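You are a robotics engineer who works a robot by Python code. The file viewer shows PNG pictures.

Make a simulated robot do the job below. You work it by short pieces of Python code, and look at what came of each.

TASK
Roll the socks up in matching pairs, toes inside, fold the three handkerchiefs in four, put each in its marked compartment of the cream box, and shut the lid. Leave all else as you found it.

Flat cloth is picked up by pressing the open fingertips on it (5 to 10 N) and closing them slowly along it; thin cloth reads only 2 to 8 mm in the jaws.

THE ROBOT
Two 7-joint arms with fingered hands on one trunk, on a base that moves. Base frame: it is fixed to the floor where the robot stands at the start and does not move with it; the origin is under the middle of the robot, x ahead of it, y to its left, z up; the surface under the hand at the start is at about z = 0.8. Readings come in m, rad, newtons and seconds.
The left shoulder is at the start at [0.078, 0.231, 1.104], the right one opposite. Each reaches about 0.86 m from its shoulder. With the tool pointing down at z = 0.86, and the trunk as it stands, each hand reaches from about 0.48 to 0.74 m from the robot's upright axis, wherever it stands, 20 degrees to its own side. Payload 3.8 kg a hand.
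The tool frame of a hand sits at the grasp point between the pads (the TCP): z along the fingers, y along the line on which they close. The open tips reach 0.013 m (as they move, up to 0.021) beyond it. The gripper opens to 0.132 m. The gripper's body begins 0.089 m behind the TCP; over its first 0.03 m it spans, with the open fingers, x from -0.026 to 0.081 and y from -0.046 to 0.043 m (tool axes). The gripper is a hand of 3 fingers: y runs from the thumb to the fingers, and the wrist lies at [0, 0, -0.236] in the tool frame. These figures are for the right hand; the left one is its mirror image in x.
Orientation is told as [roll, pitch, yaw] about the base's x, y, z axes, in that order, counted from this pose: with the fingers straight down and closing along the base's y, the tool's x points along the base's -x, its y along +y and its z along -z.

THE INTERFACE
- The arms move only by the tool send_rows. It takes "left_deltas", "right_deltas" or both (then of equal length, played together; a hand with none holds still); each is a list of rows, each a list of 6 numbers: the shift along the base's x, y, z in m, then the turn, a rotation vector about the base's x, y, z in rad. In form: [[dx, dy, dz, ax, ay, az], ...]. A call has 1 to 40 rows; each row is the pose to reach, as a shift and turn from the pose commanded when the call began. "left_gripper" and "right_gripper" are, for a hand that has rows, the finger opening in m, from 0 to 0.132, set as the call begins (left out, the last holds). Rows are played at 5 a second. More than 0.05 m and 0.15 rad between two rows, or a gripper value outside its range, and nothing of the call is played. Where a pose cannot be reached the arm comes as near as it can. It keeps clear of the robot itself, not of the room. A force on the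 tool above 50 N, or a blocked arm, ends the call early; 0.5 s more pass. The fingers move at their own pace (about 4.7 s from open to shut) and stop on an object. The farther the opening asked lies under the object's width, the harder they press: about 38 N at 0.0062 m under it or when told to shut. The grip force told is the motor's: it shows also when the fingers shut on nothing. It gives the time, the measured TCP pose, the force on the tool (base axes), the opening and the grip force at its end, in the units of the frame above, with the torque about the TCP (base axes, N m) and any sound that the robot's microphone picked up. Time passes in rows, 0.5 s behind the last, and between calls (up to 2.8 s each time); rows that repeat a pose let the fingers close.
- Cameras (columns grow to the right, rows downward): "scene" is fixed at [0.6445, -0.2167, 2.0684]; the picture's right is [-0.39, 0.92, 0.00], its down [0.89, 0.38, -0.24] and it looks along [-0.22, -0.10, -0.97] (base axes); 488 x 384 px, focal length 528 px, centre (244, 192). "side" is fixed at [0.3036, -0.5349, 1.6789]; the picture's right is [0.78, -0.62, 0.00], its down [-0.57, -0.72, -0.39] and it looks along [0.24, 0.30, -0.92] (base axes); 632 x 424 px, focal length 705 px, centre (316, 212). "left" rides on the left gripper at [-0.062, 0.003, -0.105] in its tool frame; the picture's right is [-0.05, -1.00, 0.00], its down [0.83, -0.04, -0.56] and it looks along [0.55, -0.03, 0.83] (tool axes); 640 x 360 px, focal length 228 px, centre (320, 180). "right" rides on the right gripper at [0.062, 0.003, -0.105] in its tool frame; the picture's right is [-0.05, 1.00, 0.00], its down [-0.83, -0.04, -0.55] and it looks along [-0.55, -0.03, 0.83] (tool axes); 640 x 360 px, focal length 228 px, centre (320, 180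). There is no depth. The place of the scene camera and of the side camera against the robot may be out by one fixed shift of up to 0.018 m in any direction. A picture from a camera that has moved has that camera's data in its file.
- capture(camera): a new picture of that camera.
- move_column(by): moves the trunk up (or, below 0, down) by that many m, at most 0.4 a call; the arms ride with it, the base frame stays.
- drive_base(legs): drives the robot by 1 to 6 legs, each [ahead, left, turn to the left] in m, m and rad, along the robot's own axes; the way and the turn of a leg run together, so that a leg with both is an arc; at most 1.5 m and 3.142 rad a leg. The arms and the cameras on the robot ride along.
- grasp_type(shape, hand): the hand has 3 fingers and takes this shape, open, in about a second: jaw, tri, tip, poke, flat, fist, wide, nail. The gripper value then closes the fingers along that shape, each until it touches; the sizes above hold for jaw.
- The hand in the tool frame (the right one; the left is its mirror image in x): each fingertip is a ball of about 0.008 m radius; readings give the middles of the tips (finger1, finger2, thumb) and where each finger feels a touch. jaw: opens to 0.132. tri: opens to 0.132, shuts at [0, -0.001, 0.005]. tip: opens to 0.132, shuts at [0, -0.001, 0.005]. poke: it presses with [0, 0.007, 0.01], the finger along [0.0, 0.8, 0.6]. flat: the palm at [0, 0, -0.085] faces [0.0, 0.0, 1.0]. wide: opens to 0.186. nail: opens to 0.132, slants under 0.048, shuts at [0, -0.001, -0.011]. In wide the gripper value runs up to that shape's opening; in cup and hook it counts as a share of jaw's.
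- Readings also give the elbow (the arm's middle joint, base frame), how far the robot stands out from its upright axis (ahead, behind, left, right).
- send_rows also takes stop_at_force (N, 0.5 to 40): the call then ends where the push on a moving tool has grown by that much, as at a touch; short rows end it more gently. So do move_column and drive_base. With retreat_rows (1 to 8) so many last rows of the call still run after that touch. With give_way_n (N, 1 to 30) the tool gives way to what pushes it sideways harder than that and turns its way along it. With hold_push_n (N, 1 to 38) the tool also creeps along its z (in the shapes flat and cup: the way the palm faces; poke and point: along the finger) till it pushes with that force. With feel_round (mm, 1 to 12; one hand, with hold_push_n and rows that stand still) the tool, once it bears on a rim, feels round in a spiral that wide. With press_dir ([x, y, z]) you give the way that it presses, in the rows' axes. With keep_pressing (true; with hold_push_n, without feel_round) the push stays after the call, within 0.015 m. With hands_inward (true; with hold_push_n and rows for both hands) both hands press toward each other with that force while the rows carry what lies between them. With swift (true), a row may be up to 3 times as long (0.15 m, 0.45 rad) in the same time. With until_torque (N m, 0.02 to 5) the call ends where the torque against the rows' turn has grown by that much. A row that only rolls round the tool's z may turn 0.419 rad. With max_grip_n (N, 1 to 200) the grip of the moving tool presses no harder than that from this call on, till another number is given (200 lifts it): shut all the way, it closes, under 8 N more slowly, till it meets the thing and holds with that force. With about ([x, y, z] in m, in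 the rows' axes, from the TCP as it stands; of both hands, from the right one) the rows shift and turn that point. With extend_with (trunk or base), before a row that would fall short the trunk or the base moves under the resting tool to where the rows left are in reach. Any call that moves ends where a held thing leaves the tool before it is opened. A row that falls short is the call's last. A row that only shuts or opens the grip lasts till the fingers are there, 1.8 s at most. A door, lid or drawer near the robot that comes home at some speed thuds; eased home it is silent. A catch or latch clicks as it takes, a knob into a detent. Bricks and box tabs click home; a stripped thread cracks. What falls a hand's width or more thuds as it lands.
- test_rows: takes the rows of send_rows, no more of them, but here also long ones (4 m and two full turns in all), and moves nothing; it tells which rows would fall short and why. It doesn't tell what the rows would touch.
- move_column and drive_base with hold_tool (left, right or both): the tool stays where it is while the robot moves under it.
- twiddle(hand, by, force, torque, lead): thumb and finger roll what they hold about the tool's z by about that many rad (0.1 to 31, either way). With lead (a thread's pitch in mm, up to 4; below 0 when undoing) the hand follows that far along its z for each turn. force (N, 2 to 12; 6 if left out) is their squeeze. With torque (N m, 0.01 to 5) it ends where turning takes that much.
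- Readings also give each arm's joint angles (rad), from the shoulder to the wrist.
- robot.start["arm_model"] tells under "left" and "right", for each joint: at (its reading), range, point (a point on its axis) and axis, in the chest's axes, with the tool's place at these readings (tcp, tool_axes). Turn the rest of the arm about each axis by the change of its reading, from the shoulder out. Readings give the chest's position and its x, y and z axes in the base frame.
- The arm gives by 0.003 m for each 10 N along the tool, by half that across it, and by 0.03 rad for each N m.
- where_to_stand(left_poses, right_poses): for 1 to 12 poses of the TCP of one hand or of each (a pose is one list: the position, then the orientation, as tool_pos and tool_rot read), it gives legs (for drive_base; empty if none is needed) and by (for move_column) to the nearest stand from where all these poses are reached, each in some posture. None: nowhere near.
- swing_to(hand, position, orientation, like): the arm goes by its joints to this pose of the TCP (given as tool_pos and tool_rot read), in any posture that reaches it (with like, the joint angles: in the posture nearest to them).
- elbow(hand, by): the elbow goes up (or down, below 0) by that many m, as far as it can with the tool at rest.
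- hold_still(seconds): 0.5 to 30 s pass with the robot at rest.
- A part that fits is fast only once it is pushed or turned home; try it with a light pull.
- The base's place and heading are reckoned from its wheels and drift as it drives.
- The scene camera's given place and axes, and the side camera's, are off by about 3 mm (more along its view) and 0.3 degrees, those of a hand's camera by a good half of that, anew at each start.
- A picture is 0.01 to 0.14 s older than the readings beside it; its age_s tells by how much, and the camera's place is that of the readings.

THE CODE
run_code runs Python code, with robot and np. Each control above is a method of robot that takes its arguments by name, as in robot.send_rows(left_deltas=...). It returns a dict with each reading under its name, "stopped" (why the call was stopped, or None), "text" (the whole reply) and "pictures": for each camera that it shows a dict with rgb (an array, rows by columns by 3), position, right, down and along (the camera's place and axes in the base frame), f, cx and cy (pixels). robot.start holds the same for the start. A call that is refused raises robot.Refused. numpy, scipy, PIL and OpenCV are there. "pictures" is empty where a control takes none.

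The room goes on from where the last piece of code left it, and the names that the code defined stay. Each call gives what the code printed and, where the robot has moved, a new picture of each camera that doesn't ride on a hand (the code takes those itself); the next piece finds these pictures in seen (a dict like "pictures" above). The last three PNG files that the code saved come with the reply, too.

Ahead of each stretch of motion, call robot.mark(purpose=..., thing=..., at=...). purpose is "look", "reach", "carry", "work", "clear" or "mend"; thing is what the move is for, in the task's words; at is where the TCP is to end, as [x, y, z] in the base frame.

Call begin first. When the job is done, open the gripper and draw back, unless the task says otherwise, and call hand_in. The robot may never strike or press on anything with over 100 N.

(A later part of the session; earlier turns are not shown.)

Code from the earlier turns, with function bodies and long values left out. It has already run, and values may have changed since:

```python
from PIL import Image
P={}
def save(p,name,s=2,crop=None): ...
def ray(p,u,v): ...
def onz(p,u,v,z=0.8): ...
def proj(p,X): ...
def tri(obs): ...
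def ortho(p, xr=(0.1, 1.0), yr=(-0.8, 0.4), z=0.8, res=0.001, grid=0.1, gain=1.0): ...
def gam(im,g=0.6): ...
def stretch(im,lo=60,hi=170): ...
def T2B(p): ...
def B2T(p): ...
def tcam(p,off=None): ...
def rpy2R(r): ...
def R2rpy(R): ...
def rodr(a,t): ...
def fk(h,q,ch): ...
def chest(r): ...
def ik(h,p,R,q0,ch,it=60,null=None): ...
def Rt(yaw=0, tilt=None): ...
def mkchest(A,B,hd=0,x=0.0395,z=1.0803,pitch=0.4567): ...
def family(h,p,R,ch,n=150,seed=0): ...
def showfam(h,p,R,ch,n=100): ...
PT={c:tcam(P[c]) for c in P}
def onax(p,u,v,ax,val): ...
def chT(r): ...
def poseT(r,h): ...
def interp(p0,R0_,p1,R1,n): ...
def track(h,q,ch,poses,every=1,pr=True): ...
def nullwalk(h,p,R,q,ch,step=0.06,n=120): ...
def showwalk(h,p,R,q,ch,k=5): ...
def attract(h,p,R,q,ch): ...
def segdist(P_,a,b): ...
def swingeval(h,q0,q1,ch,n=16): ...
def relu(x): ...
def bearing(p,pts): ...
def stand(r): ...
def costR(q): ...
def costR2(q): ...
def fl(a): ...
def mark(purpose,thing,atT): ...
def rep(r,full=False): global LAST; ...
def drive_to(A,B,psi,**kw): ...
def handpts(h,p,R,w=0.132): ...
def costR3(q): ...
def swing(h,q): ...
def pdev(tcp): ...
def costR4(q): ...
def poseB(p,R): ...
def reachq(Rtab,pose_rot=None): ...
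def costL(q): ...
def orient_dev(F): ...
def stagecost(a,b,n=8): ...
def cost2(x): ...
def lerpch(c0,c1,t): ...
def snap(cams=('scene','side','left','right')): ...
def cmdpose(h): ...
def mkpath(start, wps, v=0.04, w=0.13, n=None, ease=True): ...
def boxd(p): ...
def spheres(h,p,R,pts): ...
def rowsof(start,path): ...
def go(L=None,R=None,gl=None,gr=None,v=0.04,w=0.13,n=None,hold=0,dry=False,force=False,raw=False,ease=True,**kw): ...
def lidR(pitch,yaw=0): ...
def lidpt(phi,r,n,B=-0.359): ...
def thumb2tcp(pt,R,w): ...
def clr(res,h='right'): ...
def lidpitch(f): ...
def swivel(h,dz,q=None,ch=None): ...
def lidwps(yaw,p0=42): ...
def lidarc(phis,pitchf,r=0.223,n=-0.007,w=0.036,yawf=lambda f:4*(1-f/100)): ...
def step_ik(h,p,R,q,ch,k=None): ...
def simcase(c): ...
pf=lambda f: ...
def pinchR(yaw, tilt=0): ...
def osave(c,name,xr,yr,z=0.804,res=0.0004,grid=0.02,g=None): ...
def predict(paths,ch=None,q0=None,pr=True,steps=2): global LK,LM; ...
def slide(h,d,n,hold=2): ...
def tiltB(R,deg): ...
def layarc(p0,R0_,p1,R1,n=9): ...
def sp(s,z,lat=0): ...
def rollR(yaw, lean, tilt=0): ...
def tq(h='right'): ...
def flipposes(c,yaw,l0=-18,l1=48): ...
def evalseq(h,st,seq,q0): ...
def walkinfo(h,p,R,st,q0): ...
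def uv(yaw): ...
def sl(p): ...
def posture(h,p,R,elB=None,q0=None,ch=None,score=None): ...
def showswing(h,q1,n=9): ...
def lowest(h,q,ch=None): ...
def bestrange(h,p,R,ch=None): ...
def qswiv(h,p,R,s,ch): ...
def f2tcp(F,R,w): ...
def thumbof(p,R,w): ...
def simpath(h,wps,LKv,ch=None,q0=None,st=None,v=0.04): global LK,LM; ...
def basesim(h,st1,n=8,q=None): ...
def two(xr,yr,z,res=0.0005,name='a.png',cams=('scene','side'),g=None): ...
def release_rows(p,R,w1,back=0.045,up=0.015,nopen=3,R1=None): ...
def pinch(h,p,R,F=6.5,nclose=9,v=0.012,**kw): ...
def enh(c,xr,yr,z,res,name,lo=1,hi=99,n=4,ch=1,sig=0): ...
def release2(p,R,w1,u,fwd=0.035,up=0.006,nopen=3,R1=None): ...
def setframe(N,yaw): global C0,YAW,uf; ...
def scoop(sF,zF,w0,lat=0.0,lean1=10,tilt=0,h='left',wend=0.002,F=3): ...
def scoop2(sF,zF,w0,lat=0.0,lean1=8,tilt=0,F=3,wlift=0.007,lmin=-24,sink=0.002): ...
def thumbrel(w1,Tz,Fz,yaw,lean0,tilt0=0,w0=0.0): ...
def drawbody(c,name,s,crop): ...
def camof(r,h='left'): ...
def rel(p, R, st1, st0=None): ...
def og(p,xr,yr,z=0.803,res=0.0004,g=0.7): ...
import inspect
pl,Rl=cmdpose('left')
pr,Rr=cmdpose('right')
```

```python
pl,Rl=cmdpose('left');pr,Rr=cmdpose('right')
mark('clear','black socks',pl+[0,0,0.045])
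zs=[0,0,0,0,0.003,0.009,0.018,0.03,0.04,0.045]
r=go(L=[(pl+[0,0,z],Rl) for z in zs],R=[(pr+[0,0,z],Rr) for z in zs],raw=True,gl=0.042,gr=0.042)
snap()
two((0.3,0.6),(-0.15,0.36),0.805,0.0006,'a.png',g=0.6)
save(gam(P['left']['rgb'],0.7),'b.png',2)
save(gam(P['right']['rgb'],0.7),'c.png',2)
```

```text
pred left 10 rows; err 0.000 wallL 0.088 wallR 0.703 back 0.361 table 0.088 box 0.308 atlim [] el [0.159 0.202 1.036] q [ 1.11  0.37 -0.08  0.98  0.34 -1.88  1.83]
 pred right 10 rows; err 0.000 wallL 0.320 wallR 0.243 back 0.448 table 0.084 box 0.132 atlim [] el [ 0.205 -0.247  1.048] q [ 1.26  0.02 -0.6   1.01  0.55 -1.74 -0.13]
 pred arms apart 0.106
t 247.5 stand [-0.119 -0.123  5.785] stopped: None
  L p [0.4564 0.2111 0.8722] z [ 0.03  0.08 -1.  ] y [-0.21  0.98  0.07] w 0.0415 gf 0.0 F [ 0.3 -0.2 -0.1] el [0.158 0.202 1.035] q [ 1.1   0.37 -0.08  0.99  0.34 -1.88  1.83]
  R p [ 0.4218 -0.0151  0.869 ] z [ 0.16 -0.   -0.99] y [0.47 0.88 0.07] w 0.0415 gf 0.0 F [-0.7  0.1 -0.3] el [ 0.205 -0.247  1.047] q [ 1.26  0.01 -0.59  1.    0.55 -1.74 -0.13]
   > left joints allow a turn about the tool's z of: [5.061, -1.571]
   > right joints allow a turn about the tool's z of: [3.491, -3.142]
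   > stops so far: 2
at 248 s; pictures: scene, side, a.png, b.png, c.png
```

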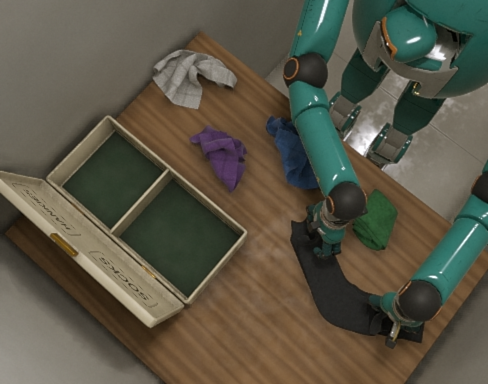

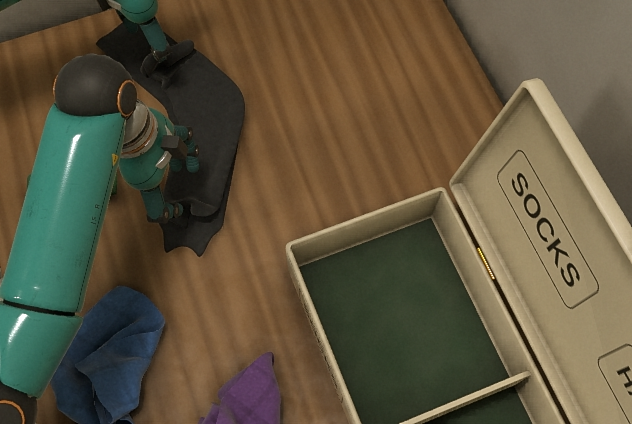

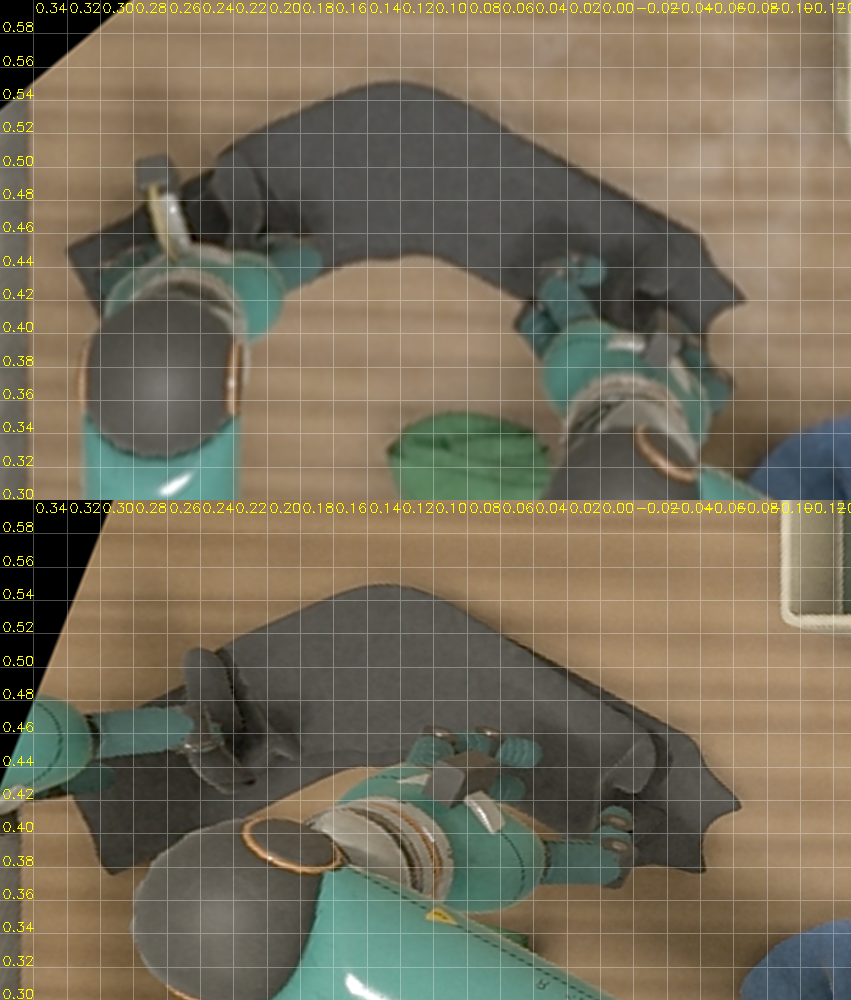

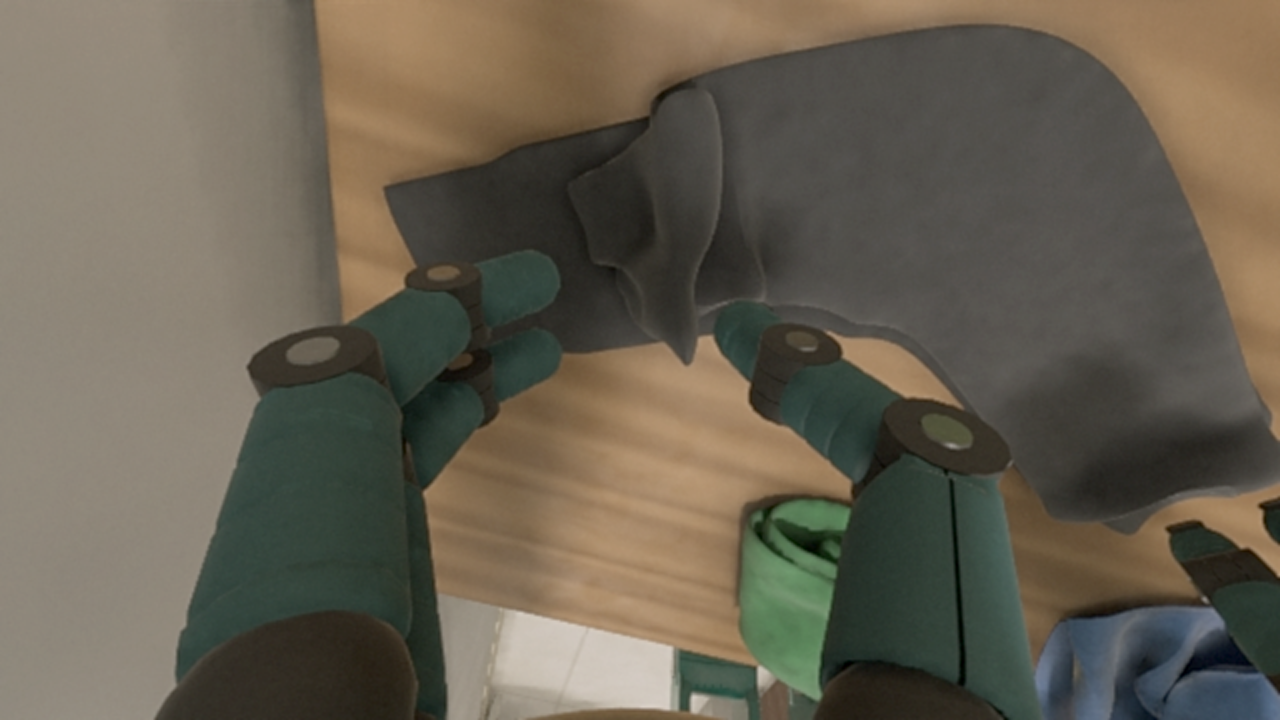

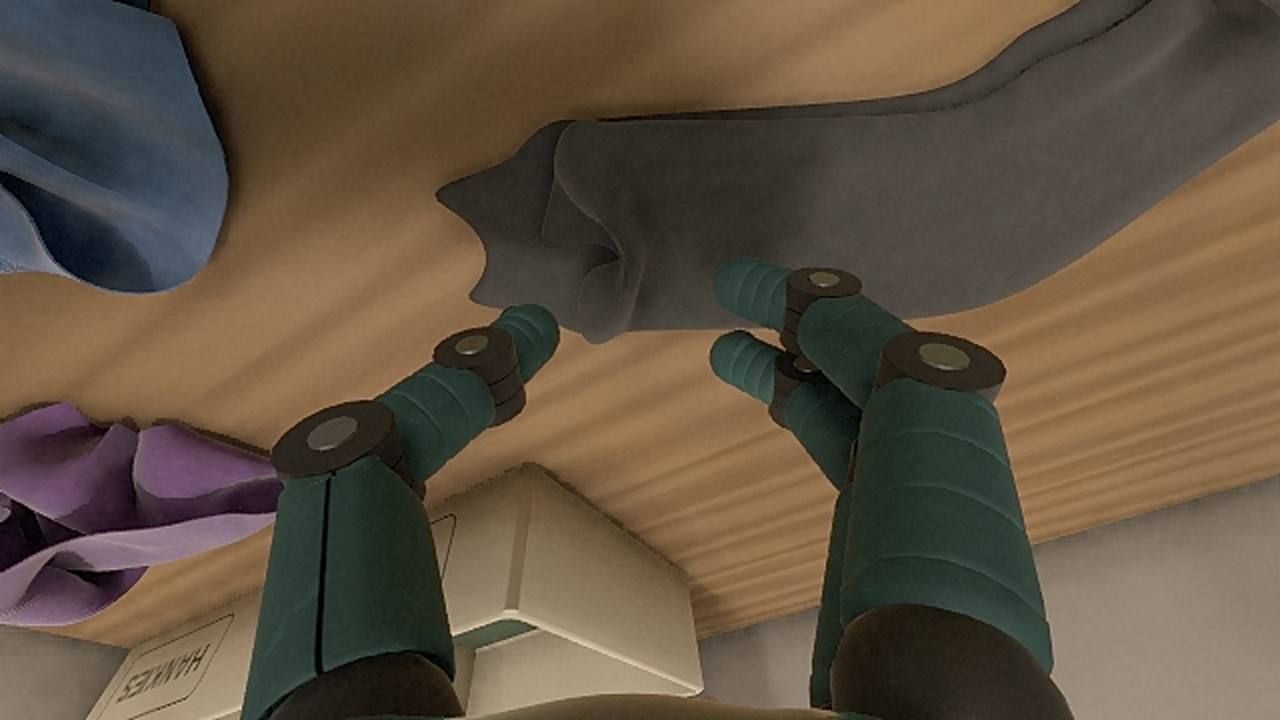

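```python
def stretch(im,lo=10,hi=120):
    return (np.clip((im.astype(float)-lo)/(hi-lo),0,1)**0.8*255).astype(np.uint8)
save(stretch(P['left']['rgb'],5,70),'a.png',5,(170,0,420,200))
save(stretch(P['side']['rgb'],15,90),'b.png',5,(80,0,260,270))
save(stretch(P['right']['rgb'],5,80),'c.png',5,(200,30,400,190))
```

```text
at 248 s; pictures: a.png, b.png, c.png
```

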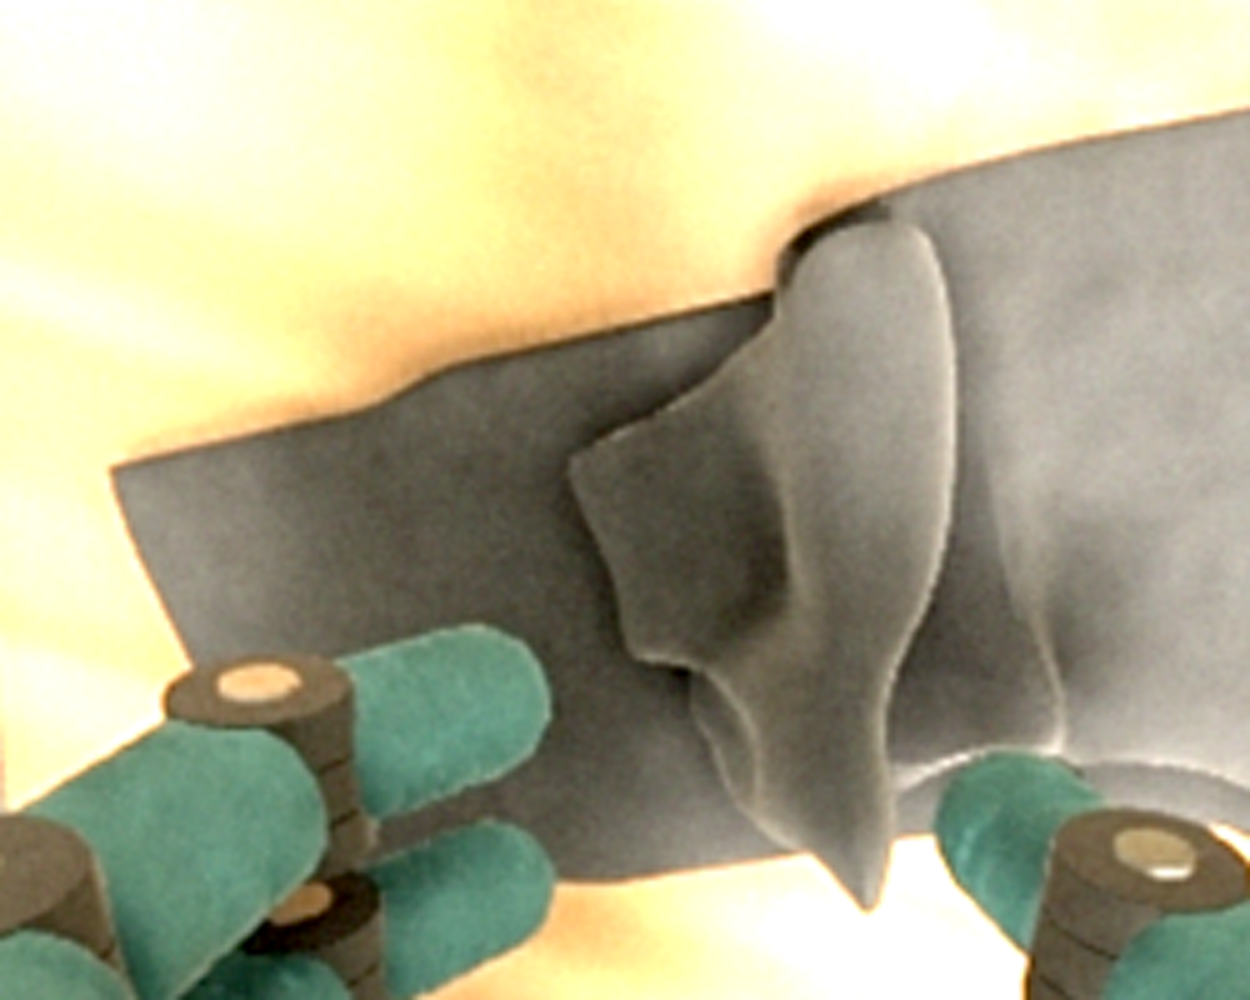

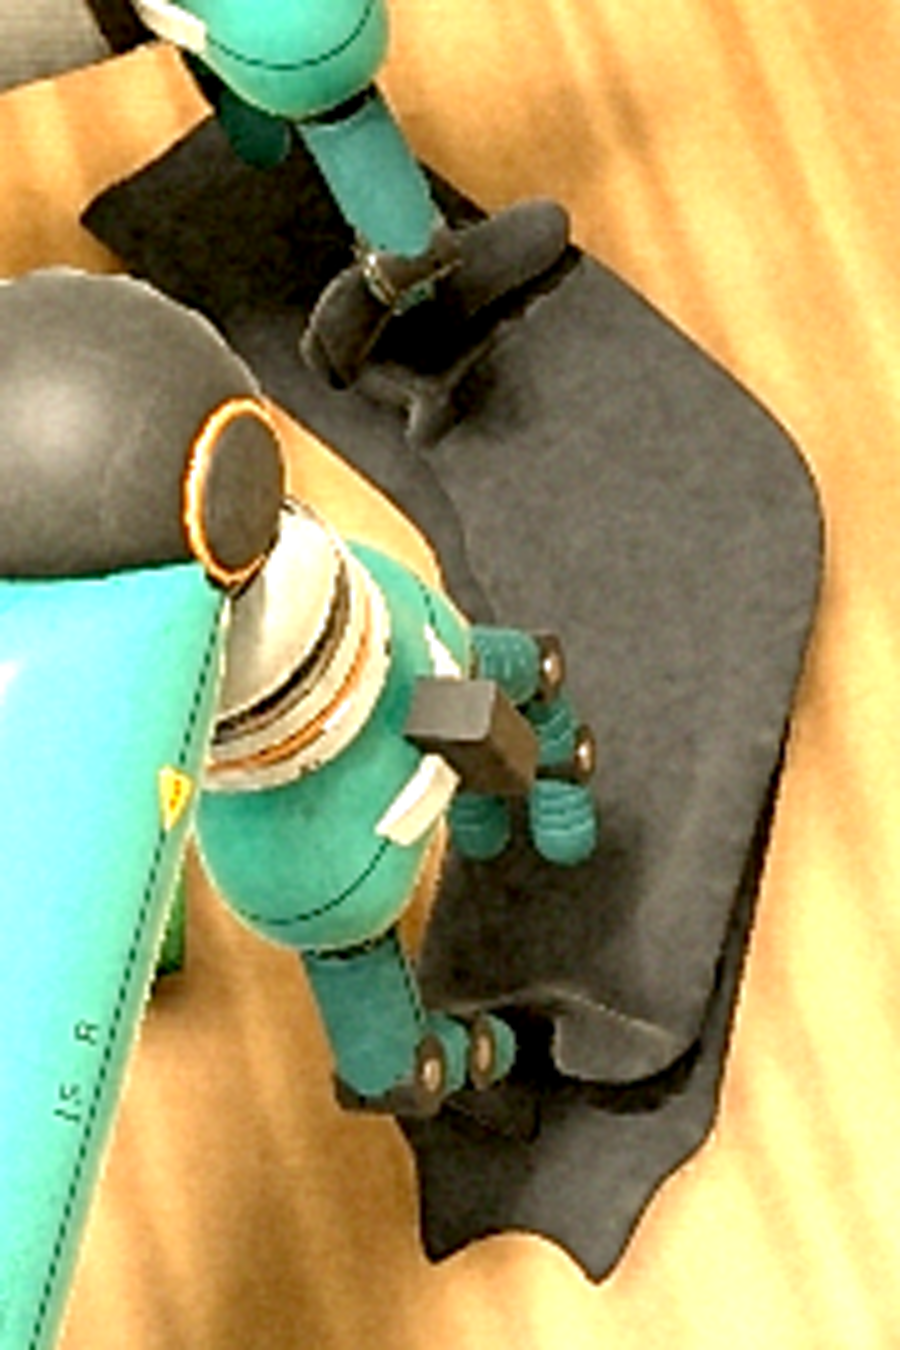

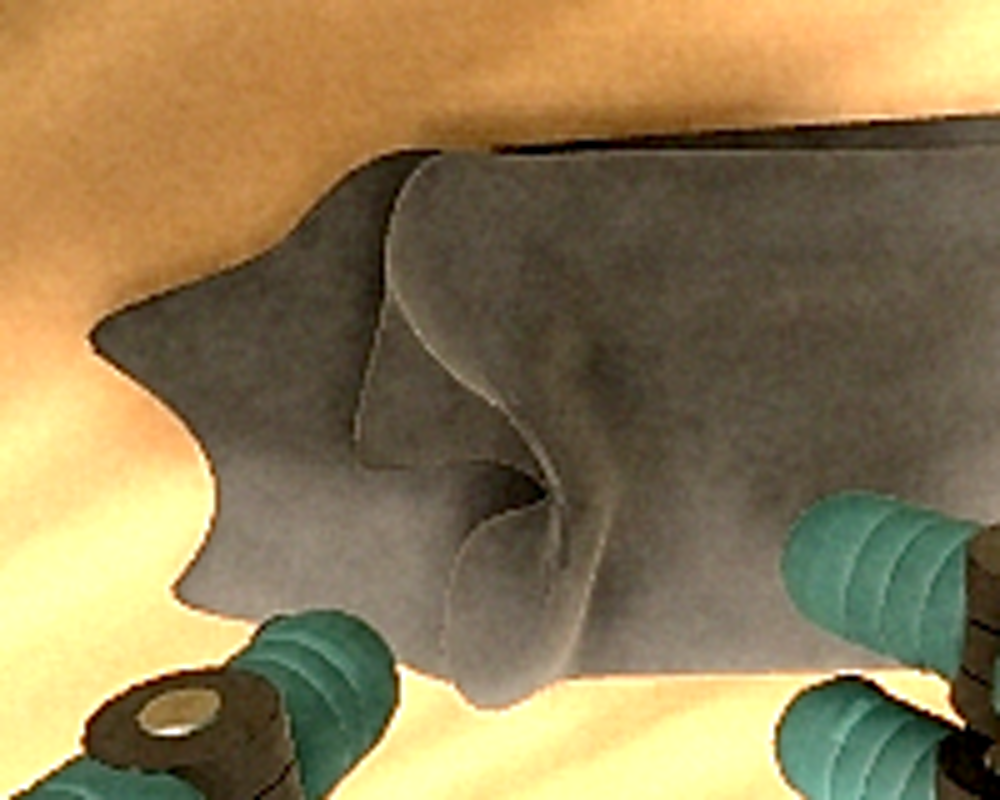

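```python
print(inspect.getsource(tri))
print('far end',tri([('left',350,46),('side',192,43)]))
print('near corner',tri([('left',344,181),('side',148,77)]))
print('K1 cuff near',onz(PT['side'],96,43.5,0.803))
print('far cuff corner K2', onz(PT['left'],284,92,0.81), onz(PT['left'],284,92,0.82))
print('K1 far cuff corner', onz(PT['left'],192.5,93.5,0.803))
for z in (0.82,0.83,0.84):
    print(z,[onz(PT['left'],u,v,z).round(3) for u,v in [(360,90),(350,130),(344,181),(328,110),(310,136),(296,131)]])
print('toe K2',tri([('right',272,123),('side',187,227)]))
for z in (0.81,0.82,0.83):
    print(z,[onz(PT['right'],u,v,z).round(3) for u,v in [(272,123),(310,129),(298,171),(285,61),(219,97),(243,128),(235,149)]])
```

```text
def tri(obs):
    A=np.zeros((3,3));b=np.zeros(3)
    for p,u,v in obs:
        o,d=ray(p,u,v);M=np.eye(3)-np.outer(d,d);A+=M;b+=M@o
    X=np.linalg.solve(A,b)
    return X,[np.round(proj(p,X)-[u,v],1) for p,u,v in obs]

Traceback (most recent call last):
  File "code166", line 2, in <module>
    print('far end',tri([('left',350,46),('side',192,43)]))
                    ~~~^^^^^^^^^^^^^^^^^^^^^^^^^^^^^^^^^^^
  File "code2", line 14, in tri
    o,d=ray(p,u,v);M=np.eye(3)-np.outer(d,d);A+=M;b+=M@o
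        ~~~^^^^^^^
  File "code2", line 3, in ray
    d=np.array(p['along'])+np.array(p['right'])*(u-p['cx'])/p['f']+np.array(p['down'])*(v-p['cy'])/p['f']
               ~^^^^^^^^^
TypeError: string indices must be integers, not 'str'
at 248 s; pictures: none, as the robot has not moved
```

```python
def T3(*obs):
    X,e=tri([(PT[c],u,v) for c,u,v in obs]);return X.round(4),e
print('far end',T3(('left',350,46),('side',192,43)))
print('near corner',T3(('left',344,181),('side',148,77)))
print('K1 cuff near',onz(PT['side'],96,43.5,0.803))
print('far cuff corner K2', onz(PT['left'],284,92,0.81), onz(PT['left'],284,92,0.82))
print('K1 far cuff corner', onz(PT['left'],192.5,93.5,0.803))
for z in (0.82,0.83,0.84):
    print(z,[onz(PT['left'],u,v,z).round(3) for u,v in [(360,90),(350,130),(344,181),(328,110),(310,136),(296,131)]])
print('toe K2',T3(('right',272,123),('side',187,227)))
for z in (0.805,0.81,0.82,0.83):
    print(z,[onz(PT['right'],u,v,z).round(3) for u,v in [(272,123),(310,129),(298,171),(285,61),(219,97),(243,128),(235,149)]])
```

```text
far end (array([0.5096, 0.2129, 0.8433]), [array([-2.3,  6.3]), array([ 2. , -0.5])])
near corner (array([0.4308, 0.1882, 0.8344]), [array([ 1.1, -1.1]), array([-0.8, -0.2])])
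K1 cuff near [0.37534825 0.29591077 0.803     ]
far cuff corner K2 [0.47374214 0.24738767 0.81      ] [0.47597401 0.24569773 0.82      ]
K1 far cuff corner [0.45187422 0.31685578 0.803     ]
0.82 [array([0.491, 0.197, 0.82 ]), array([0.463, 0.195, 0.82 ]), array([0.422, 0.186, 0.82 ]), array([0.473, 0.214, 0.82 ]), array([0.451, 0.221, 0.82 ]), array([0.452, 0.232, 0.82 ])]
0.83 [array([0.492, 0.199, 0.83 ]), array([0.466, 0.196, 0.83 ]), array([0.427, 0.188, 0.83 ]), array([0.475, 0.214, 0.83 ]), array([0.455, 0.221, 0.83 ]), array([0.455, 0.231, 0.83 ])]
0.84 [array([0.493, 0.2  , 0.84 ]), array([0.469, 0.198, 0.84 ]), array([0.433, 0.19 , 0.84 ]), array([0.478, 0.215, 0.84 ]), array([0.458, 0.221, 0.84 ]), array([0.459, 0.231, 0.84 ])]
toe K2 (array([ 0.4111, -0.0422,  0.8112]), [array([3.2, 1.9]), array([-1.4,  1.4])])
0.805 [array([ 0.411, -0.046,  0.805]), array([ 0.431, -0.024,  0.805]), array([ 0.46 , -0.056,  0.805]), array([ 0.382, -0.012,  0.805]), array([ 0.376, -0.063,  0.805]), array([ 0.402, -0.066,  0.805]), array([ 0.413, -0.085,  0.805])]
0.81 [array([ 0.409, -0.044,  0.81 ]), array([ 0.429, -0.023,  0.81 ]), array([ 0.457, -0.054,  0.81 ]), array([ 0.381, -0.011,  0.81 ]), array([ 0.375, -0.061,  0.81 ]), array([ 0.401, -0.064,  0.81 ]), array([ 0.411, -0.081,  0.81 ])]
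0.82 [array([ 0.405, -0.04 ,  0.82 ]), array([ 0.424, -0.021,  0.82 ]), array([ 0.45 , -0.049,  0.82 ]), array([ 0.379, -0.009,  0.82 ]), array([ 0.374, -0.056,  0.82 ]), array([ 0.398, -0.058,  0.82 ]), array([ 0.407, -0.075,  0.82 ])]
0.83 [array([ 0.402, -0.036,  0.83 ]), array([ 0.419, -0.018,  0.83 ]), array([ 0.443, -0.045,  0.83 ]), array([ 0.377, -0.007,  0.83 ]), array([ 0.373, -0.051,  0.83 ]), array([ 0.395, -0.053,  0.83 ]), array([ 0.403, -0.069,  0.83 ])]
at 248 s; pictures: none, as the robot has not moved
```

```python
Rg=rollR(17,-28,3);pg=np.array([0.460,0.209,0.840])
print('thumb',thumbof(pg,Rg,0.042),'F',pg+Rg@np.array([0,0.029,0.005]))
for yaw in (-10,0,15):
  for pit in (30,42):
    print(yaw,pit)
    go(L=[(pg+[0,-0.004,0.02],Rg),(pg,Rg)],R=[(np.array([0.41,-0.09,0.93]),None),(np.array([0.42,-0.25,1.0]),Rt(yaw,[0,-pit,0]))],dry=True)
```

```text
thumb [0.46739637 0.18552357 0.8223889 ] F [0.45207857 0.23580486 0.84920599]
-10 30
 pred left 8 rows; err 0.000 wallL 0.092 wallR 0.647 back 0.346 table 0.088 box 0.238 atlim [] el [0.185 0.141 1.066] q [ 1.26  0.24 -0.32  0.58  0.09 -1.77  1.99]
 pred right 8 rows; err 0.000 wallL 0.333 wallR 0.044 back 0.452 table 0.142 box 0.148 atlim [np.int64(6)] el [ 0.201 -0.491  1.06 ] q [ 1.04  0.75 -0.53  2.    0.77 -1.89 -0.34]
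 pred arms apart 0.112
   alt right elbow B range -0.52 -0.261 end [ 0.206 -0.52   1.117] ok False
-10 42
 pred left 9 rows; err 0.000 wallL 0.091 wallR 0.647 back 0.346 table 0.088 box 0.238 atlim [] el [0.185 0.141 1.066] q [ 1.26  0.24 -0.32  0.58  0.09 -1.77  1.99]
 pred right 9 rows; err 0.000 wallL 0.333 wallR 0.026 back 0.451 table 0.141 box 0.148 atlim [np.int64(6)] el [ 0.184 -0.509  1.047] q [ 0.96  0.79 -0.59  2.15  0.56 -1.8  -0.28]
 pred arms apart 0.113
   alt right elbow B range -0.534 -0.261 end [ 0.195 -0.534  1.111] ok False
0 30
 pred left 9 rows; err 0.000 wallL 0.091 wallR 0.647 back 0.346 table 0.088 box 0.238 atlim [] el [0.185 0.141 1.066] q [ 1.26  0.24 -0.32  0.58  0.09 -1.77  1.99]
 pred right 9 rows; err 0.000 wallL 0.333 wallR 0.038 back 0.451 table 0.141 box 0.148 atlim [np.int64(6)] el [ 0.202 -0.497  1.068] q [ 1.06  0.78 -0.57  2.    0.8  -1.87 -0.49]
 pred arms apart 0.112
   alt right elbow B range -0.523 -0.26 end [ 0.206 -0.523  1.128] ok False
0 42
 pred left 10 rows; err 0.000 wallL 0.091 wallR 0.648 back 0.346 table 0.088 box 0.238 atlim [] el [0.185 0.141 1.066] q [ 1.26  0.24 -0.32  0.58  0.09 -1.77  1.99]
 pred right 10 rows; err 0.000 wallL 0.333 wallR 0.020 back 0.451 table 0.141 box 0.147 atlim [np.int64(6)] el [ 0.187 -0.515  1.059] q [ 0.99  0.83 -0.64  2.15  0.6  -1.77 -0.41]
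 pred arms apart 0.113
   alt right elbow B range -0.537 -0.261 end [ 0.196 -0.537  1.125] ok False
15 30
 pred left 10 rows; err 0.000 wallL 0.091 wallR 0.648 back 0.346 table 0.088 box 0.238 atlim [] el [0.185 0.141 1.066] q [ 1.26  0.24 -0.32  0.58  0.09 -1.77  1.99]
 pred right 10 rows; err 0.000 wallL 0.334 wallR 0.031 back 0.451 table 0.142 box 0.147 atlim [np.int64(6)] el [ 0.203 -0.504  1.082] q [ 1.09  0.82 -0.62  2.    0.84 -1.83 -0.71]
 pred arms apart 0.115
   alt right elbow B range -0.527 -0.262 end [ 0.207 -0.527  1.143] ok False
15 42
 pred left 11 rows; err 0.000 wallL 0.091 wallR 0.647 back 0.346 table 0.088 box 0.238 atlim [] el [0.185 0.141 1.066] q [ 1.26  0.24 -0.32  0.58  0.09 -1.77  1.99]
 pred right 11 rows; err 0.000 wallL 0.334 wallR 0.012 back 0.451 table 0.141 box 0.147 atlim [np.int64(6)] el [ 0.19  -0.523  1.078] q [ 1.04  0.88 -0.7   2.15  0.64 -1.73 -0.61]
 pred arms apart 0.115
   alt right elbow B range -0.54 -0.261 end [ 0.198 -0.54   1.143] ok False
at 248 s; pictures: scene, side
```

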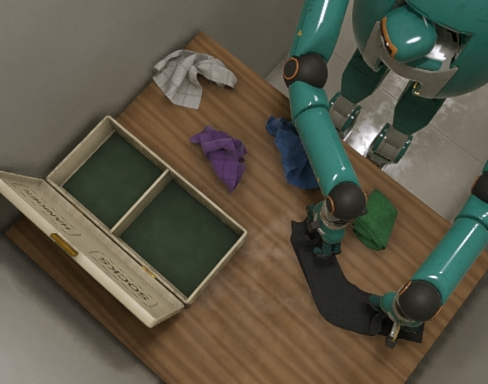

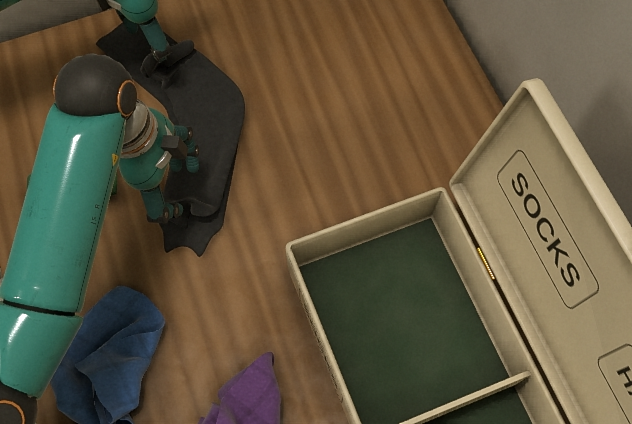

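```python
for tgt,pit,yaw in [((0.47,-0.29,0.95),10,-20),((0.50,-0.29,0.96),20,-20),((0.53,-0.30,0.97),25,-20),((0.55,-0.30,0.98),30,-20),((0.5,-0.27,0.94),15,-20),((0.58,-0.30,0.98),35,-20)]:
    o=[]
    for LKv in (0,1):
        ok,res=simpath('right',[(np.array([0.44,-0.09,0.91]),None),(np.array(tgt),Rt(yaw,[0,-pit,0]))],LKv)
        E=np.array([x[2][3] for x in res]);o.append((ok,E[:,1].min().round(3),res[-1][0].round(2),round(max(x[1] for x in res),4)))
    print(tgt,pit,yaw,o)
```

```text
(0.47, -0.29, 0.95) 10 -20 [(True, np.float64(-0.448), array([ 1.07,  0.6 , -0.36,  1.47,  0.79, -1.96, -0.56]), np.float64(0.0001)), (True, np.float64(-0.486), array([ 1.18,  0.79, -0.66,  1.47,  1.08, -1.77, -0.41]), np.float64(0.0001))]
(0.5, -0.29, 0.96) 20 -20 [(True, np.float64(-0.457), array([ 1.06,  0.62, -0.38,  1.52,  0.71, -1.83, -0.55]), np.float64(0.0001)), (True, np.float64(-0.485), array([ 1.13,  0.77, -0.59,  1.52,  0.91, -1.7 , -0.43]), np.float64(0.0001))]
(0.53, -0.3, 0.97) 25 -20 [(True, np.float64(-0.46), array([ 1.07,  0.64, -0.38,  1.47,  0.68, -1.73, -0.59]), np.float64(0.0001)), (True, np.float64(-0.484), array([ 1.14,  0.77, -0.58,  1.47,  0.84, -1.63, -0.48]), np.float64(0.0001))]
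(0.55, -0.3, 0.98) 30 -20 [(True, np.float64(-0.461), array([ 1.08,  0.65, -0.4 ,  1.46,  0.64, -1.65, -0.6 ]), np.float64(0.0001)), (True, np.float64(-0.483), array([ 1.14,  0.76, -0.57,  1.46,  0.78, -1.56, -0.49]), np.float64(0.0001))]
(0.5, -0.27, 0.94) 15 -20 [(True, np.float64(-0.434), array([ 1.1 ,  0.56, -0.41,  1.4 ,  0.72, -1.84, -0.56]), np.float64(0.0001)), (True, np.float64(-0.459), array([ 1.17,  0.69, -0.62,  1.4 ,  0.92, -1.72, -0.45]), np.float64(0.0001))]
(0.58, -0.3, 0.98) 35 -20 [(True, np.float64(-0.456), array([ 1.1 ,  0.64, -0.42,  1.39,  0.59, -1.52, -0.61]), np.float64(0.0002)), (True, np.float64(-0.474), array([ 1.15,  0.73, -0.57,  1.39,  0.7 , -1.46, -0.52]), np.float64(0.0002))]
at 248 s; pictures: scene, side
```

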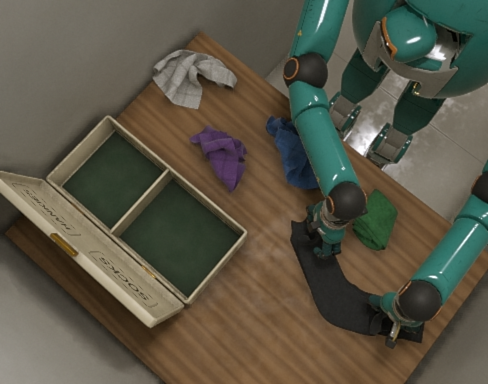

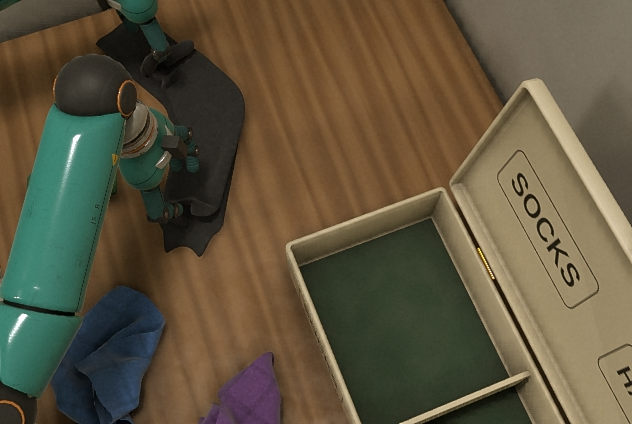

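```python
Rg=rollR(17,-28,3);pg=np.array([0.461,0.205,0.840])
mark('reach','black sock',pg)
r=go(L=[(pg+[0.001,-0.003,0.018],Rg),(pg,Rg)],R=[(np.array([0.44,-0.09,0.91]),None),(np.array([0.50,-0.28,0.95]),Rt(-20,[0,-17,0]))])
snap()
save(stretch(P['left']['rgb'],5,90),'a.png',3,(130,0,500,260))
save(stretch(P['side']['rgb'],15,110),'b.png',4,(80,0,260,270))
```

```text
pred left 9 rows; err 0.000 wallL 0.092 wallR 0.644 back 0.344 table 0.088 box 0.235 atlim [] el [0.186 0.137 1.068] q [ 1.27  0.23 -0.32  0.56  0.08 -1.76  2.  ]
 pred right 9 rows; err 0.000 wallL 0.335 wallR 0.091 back 0.385 table 0.139 box 0.122 atlim [] el [ 0.215 -0.444  1.05 ] q [ 1.08  0.59 -0.39  1.45  0.72 -1.84 -0.56]
 pred arms apart 0.112
   alt right elbow B range -0.471 -0.26 end [ 0.22  -0.471  1.085] ok True
t 249.9 stand [-0.119 -0.123  5.785] stopped: None
  L p [0.4611 0.2046 0.8407] z [-0.08  0.46 -0.88] y [-0.26  0.85  0.47] w 0.0415 gf 0.0 F [ 0.7 -0.3  0.7] el [0.185 0.138 1.067] q [ 1.27  0.22 -0.31  0.57  0.08 -1.77  1.99]
  R p [ 0.4992 -0.2801  0.9508] z [ 0.29  0.   -0.96] y [0.32 0.94 0.1 ] w 0.0415 gf 0.1 F [-0.7  0.1 -0.4] el [ 0.217 -0.461  1.07 ] q [ 1.12  0.67 -0.51  1.45  0.84 -1.77 -0.5 ]
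   > left joints allow a turn about the tool's z of: [5.236, -1.047]
   > right joints allow a turn about the tool's z of: [3.84, -2.618]
   > stops so far: 2
at 250 s; pictures: scene, side, a.png, b.png
```

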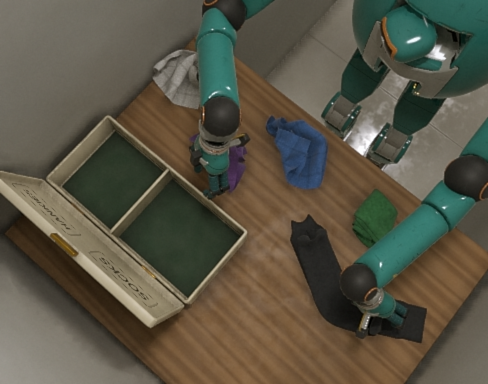

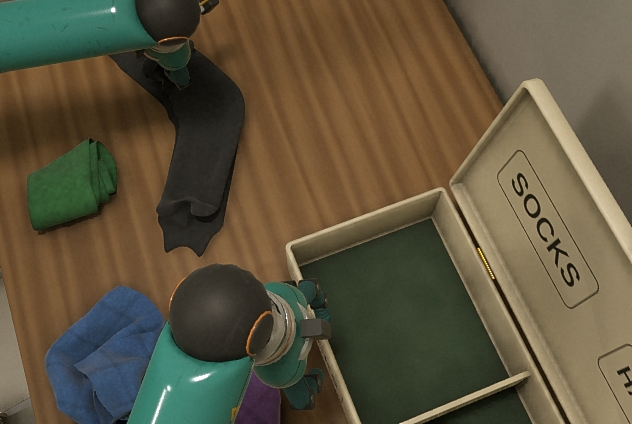

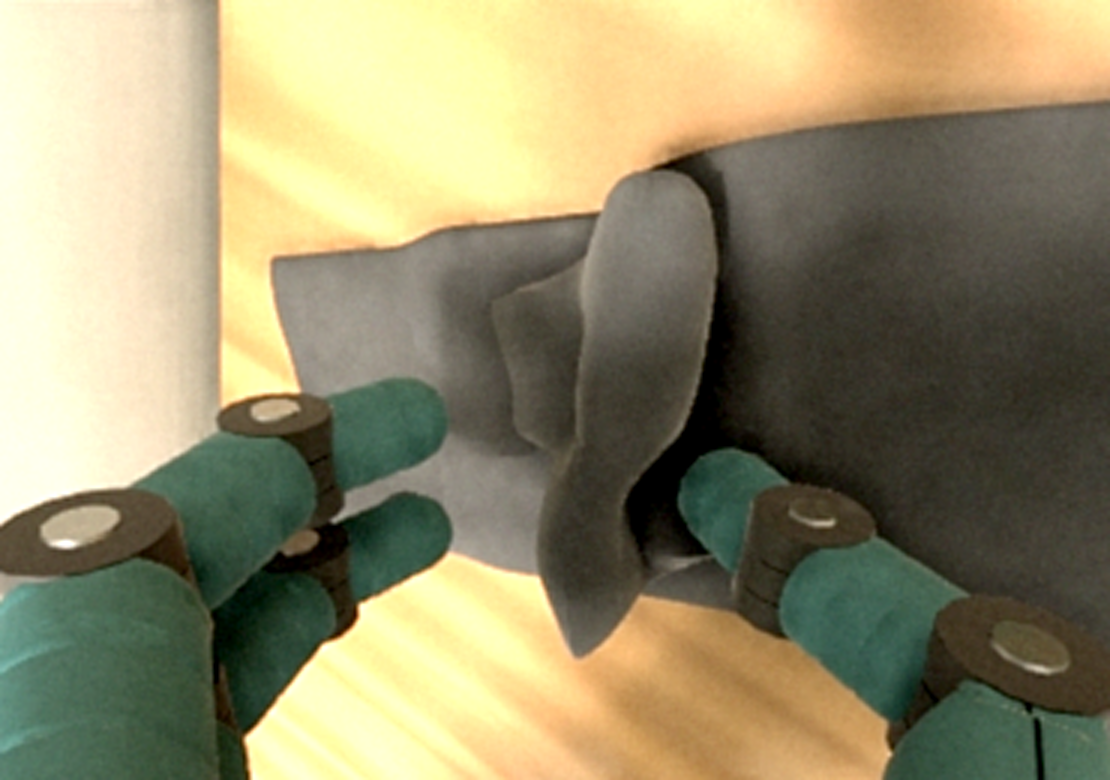

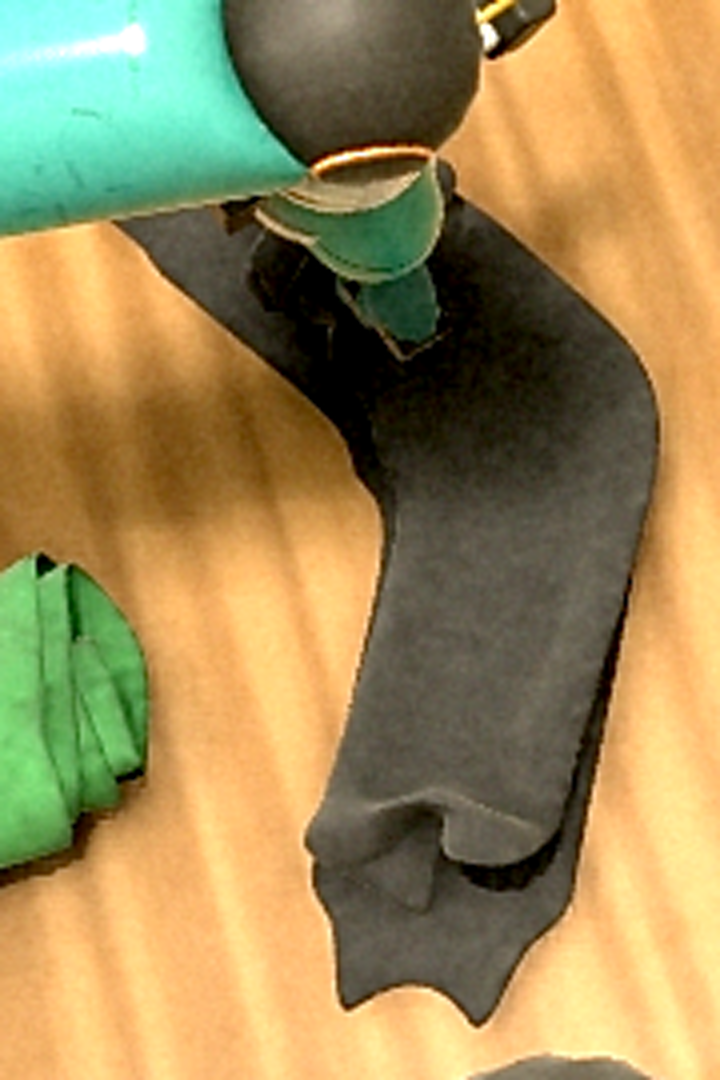

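```python
mark('work','black sock',[0.436,0.258,0.848])
r=go(L=[],n=8,gl=0.0)
print([l for l in r['text'].split('\n') if 'left_fingertips' in l or 'left_touch' in l])
r=go(L=[(np.array([0.452,0.225,0.851]),None),(np.array([0.436,0.256,0.848]),rollR(22,-30,3))],v=0.012)
snap()
save(stretch(P['left']['rgb'],5,90),'a.png',3,(130,0,500,260))
save(stretch(P['side']['rgb'],15,110),'b.png',4,(80,0,260,270))
osave('scene','c.png',(0.33,0.58),(-0.12,0.36),0.805,0.0005,g=0.55)
```

```text
pred left 8 rows; err 0.000 wallL 0.152 wallR 0.646 back 0.345 table 0.089 box 0.236 atlim [] el [0.185 0.138 1.067] q [ 1.27  0.23 -0.31  0.57  0.08 -1.77  1.99]
t 253.7 stand [-0.119 -0.123  5.785] stopped: None
  L p [0.4611 0.2046 0.8407] z [-0.08  0.46 -0.88] y [-0.26  0.85  0.46] w 0.0000 gf 14.9 F [ 0.7 -0.4  0.7] el [0.185 0.138 1.067] q [ 1.27  0.23 -0.31  0.57  0.08 -1.77  1.99]
  R p [ 0.4992 -0.28    0.9508] z [ 0.29  0.   -0.96] y [0.32 0.94 0.1 ] w 0.0415 gf 0.1 F [-0.7 -0.  -0.3] el [ 0.217 -0.461  1.07 ] q [ 1.12  0.67 -0.52  1.45  0.84 -1.77 -0.5 ]
   > left_mean force: [0.71, -0.48, 0.67]
   > right_mean force: [-0.56, 0.31, -0.24]
   > left joints allow a turn about the tool's z of: [5.236, -1.047]
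   > stops so far: 2
['left_fingertips: [[-0.0122, 0.0055, 0.0069], [0.0118, 0.0071, 0.0058], [0.0003, -0.0069, 0.0051]]']
 pred left 7 rows; err 0.000 wallL 0.110 wallR 0.650 back 0.347 table 0.092 box 0.241 atlim [] el [0.172 0.176 1.047] q [ 1.17  0.32 -0.3   0.74  0.07 -1.88  2.  ]
t 255.7 stand [-0.119 -0.123  5.785] stopped: None
  L p [0.4355 0.2567 0.8478] z [-0.14  0.48 -0.86] y [-0.32  0.8   0.5 ] w 0.0000 gf 15.2 F [ 0.3 -0.5  0.5] el [0.172 0.175 1.048] q [ 1.18  0.32 -0.29  0.74  0.06 -1.88  2.  ]
  R p [ 0.4992 -0.28    0.9508] z [ 0.29  0.   -0.96] y [0.32 0.94 0.1 ] w 0.0415 gf 0.0 F [-0.5  0.  -0.3] el [ 0.217 -0.461  1.07 ] q [ 1.12  0.67 -0.52  1.45  0.84 -1.77 -0.5 ]
   > left joints allow a turn about the tool's z of: [5.236, -1.047]
   > stops so far: 2
at 256 s; pictures: scene, side, a.png, b.png, c.png
```

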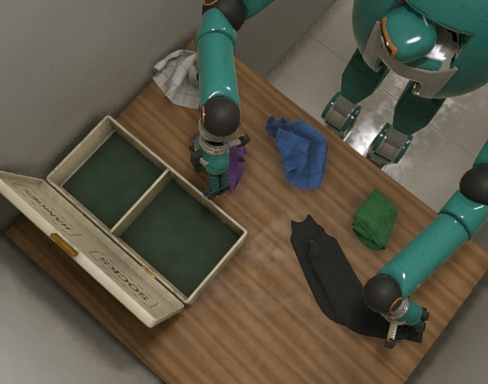

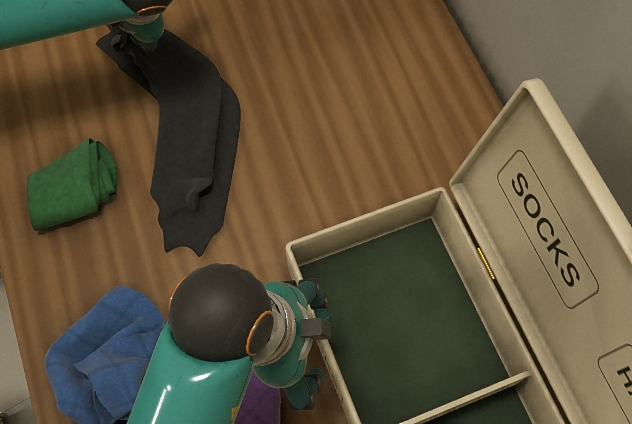

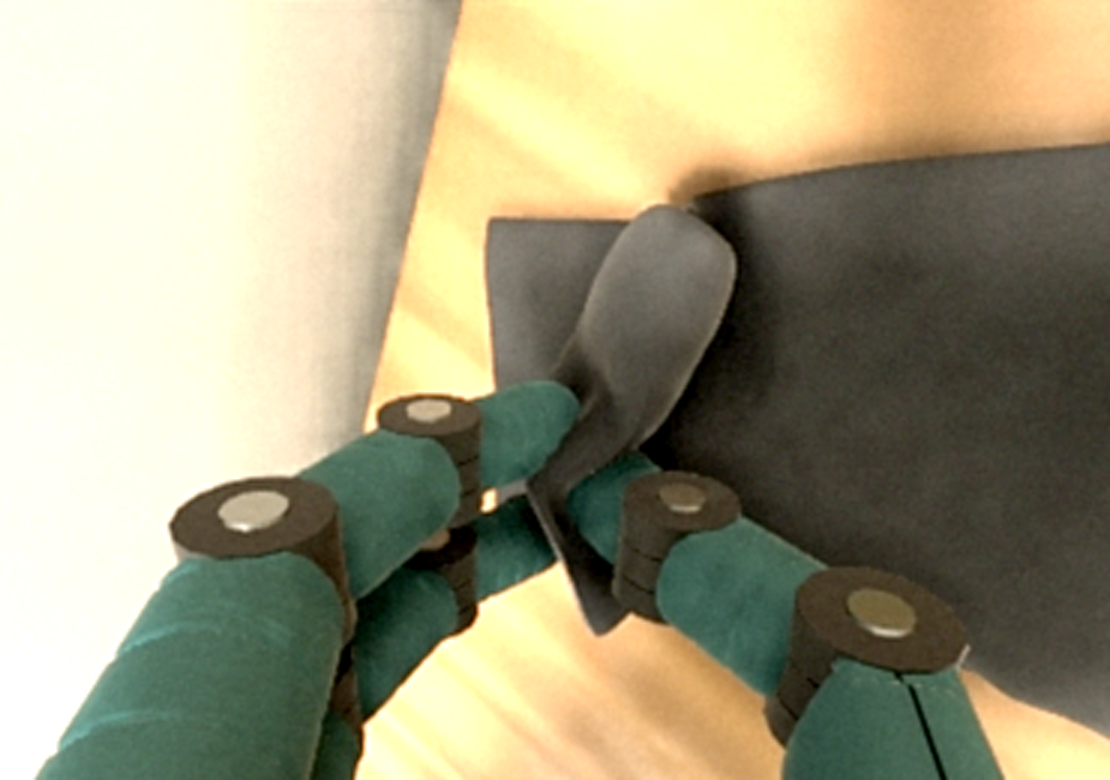

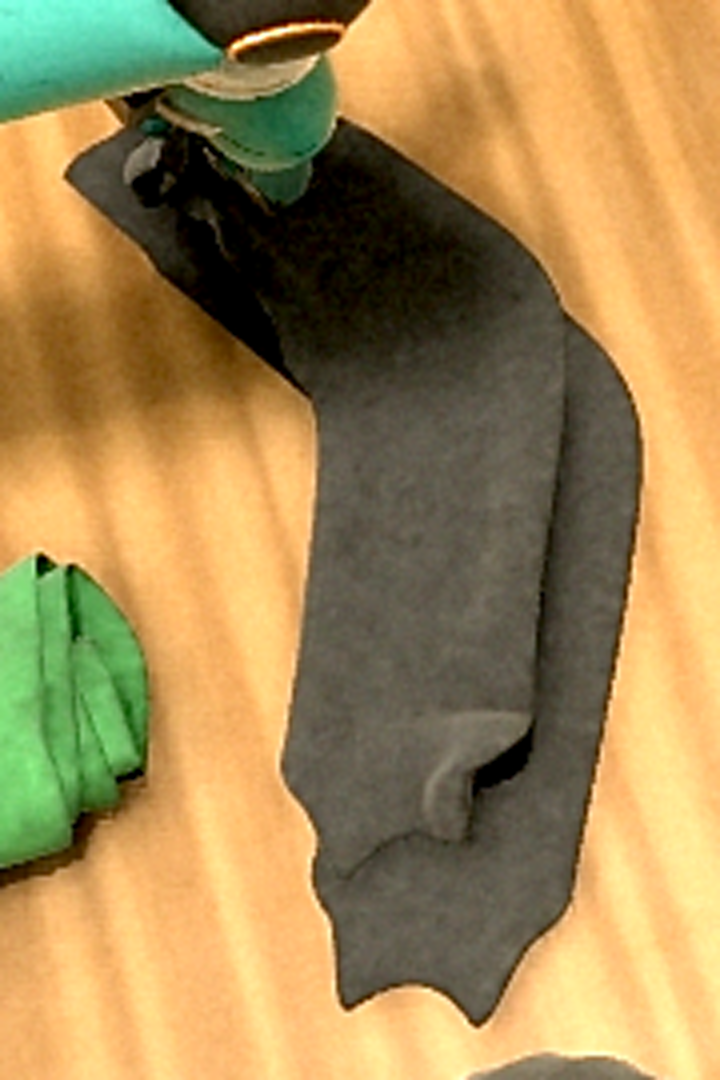

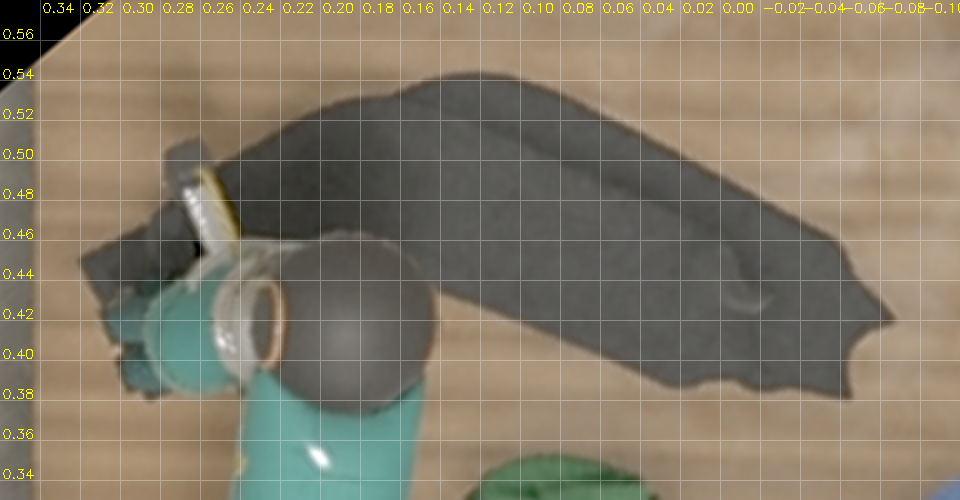

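```python
def ogs(c,xr,yr,z,res=0.0003,lo=15,hi=110):
    p=dict(PT[c]);p['rgb']=stretch(p['rgb'],lo,hi);return ortho(p,xr=xr,yr=yr,z=z,res=res,grid=0.02)
Image.fromarray(np.vstack([ogs('scene',(0.35,0.52),(-0.11,0.12),0.812,lo=40,hi=130),ogs('side',(0.35,0.52),(-0.11,0.12),0.812)])).save('a.png')
save(stretch(P['right']['rgb'],5,110),'b.png',2)
```

```text
at 256 s; pictures: a.png, b.png
```

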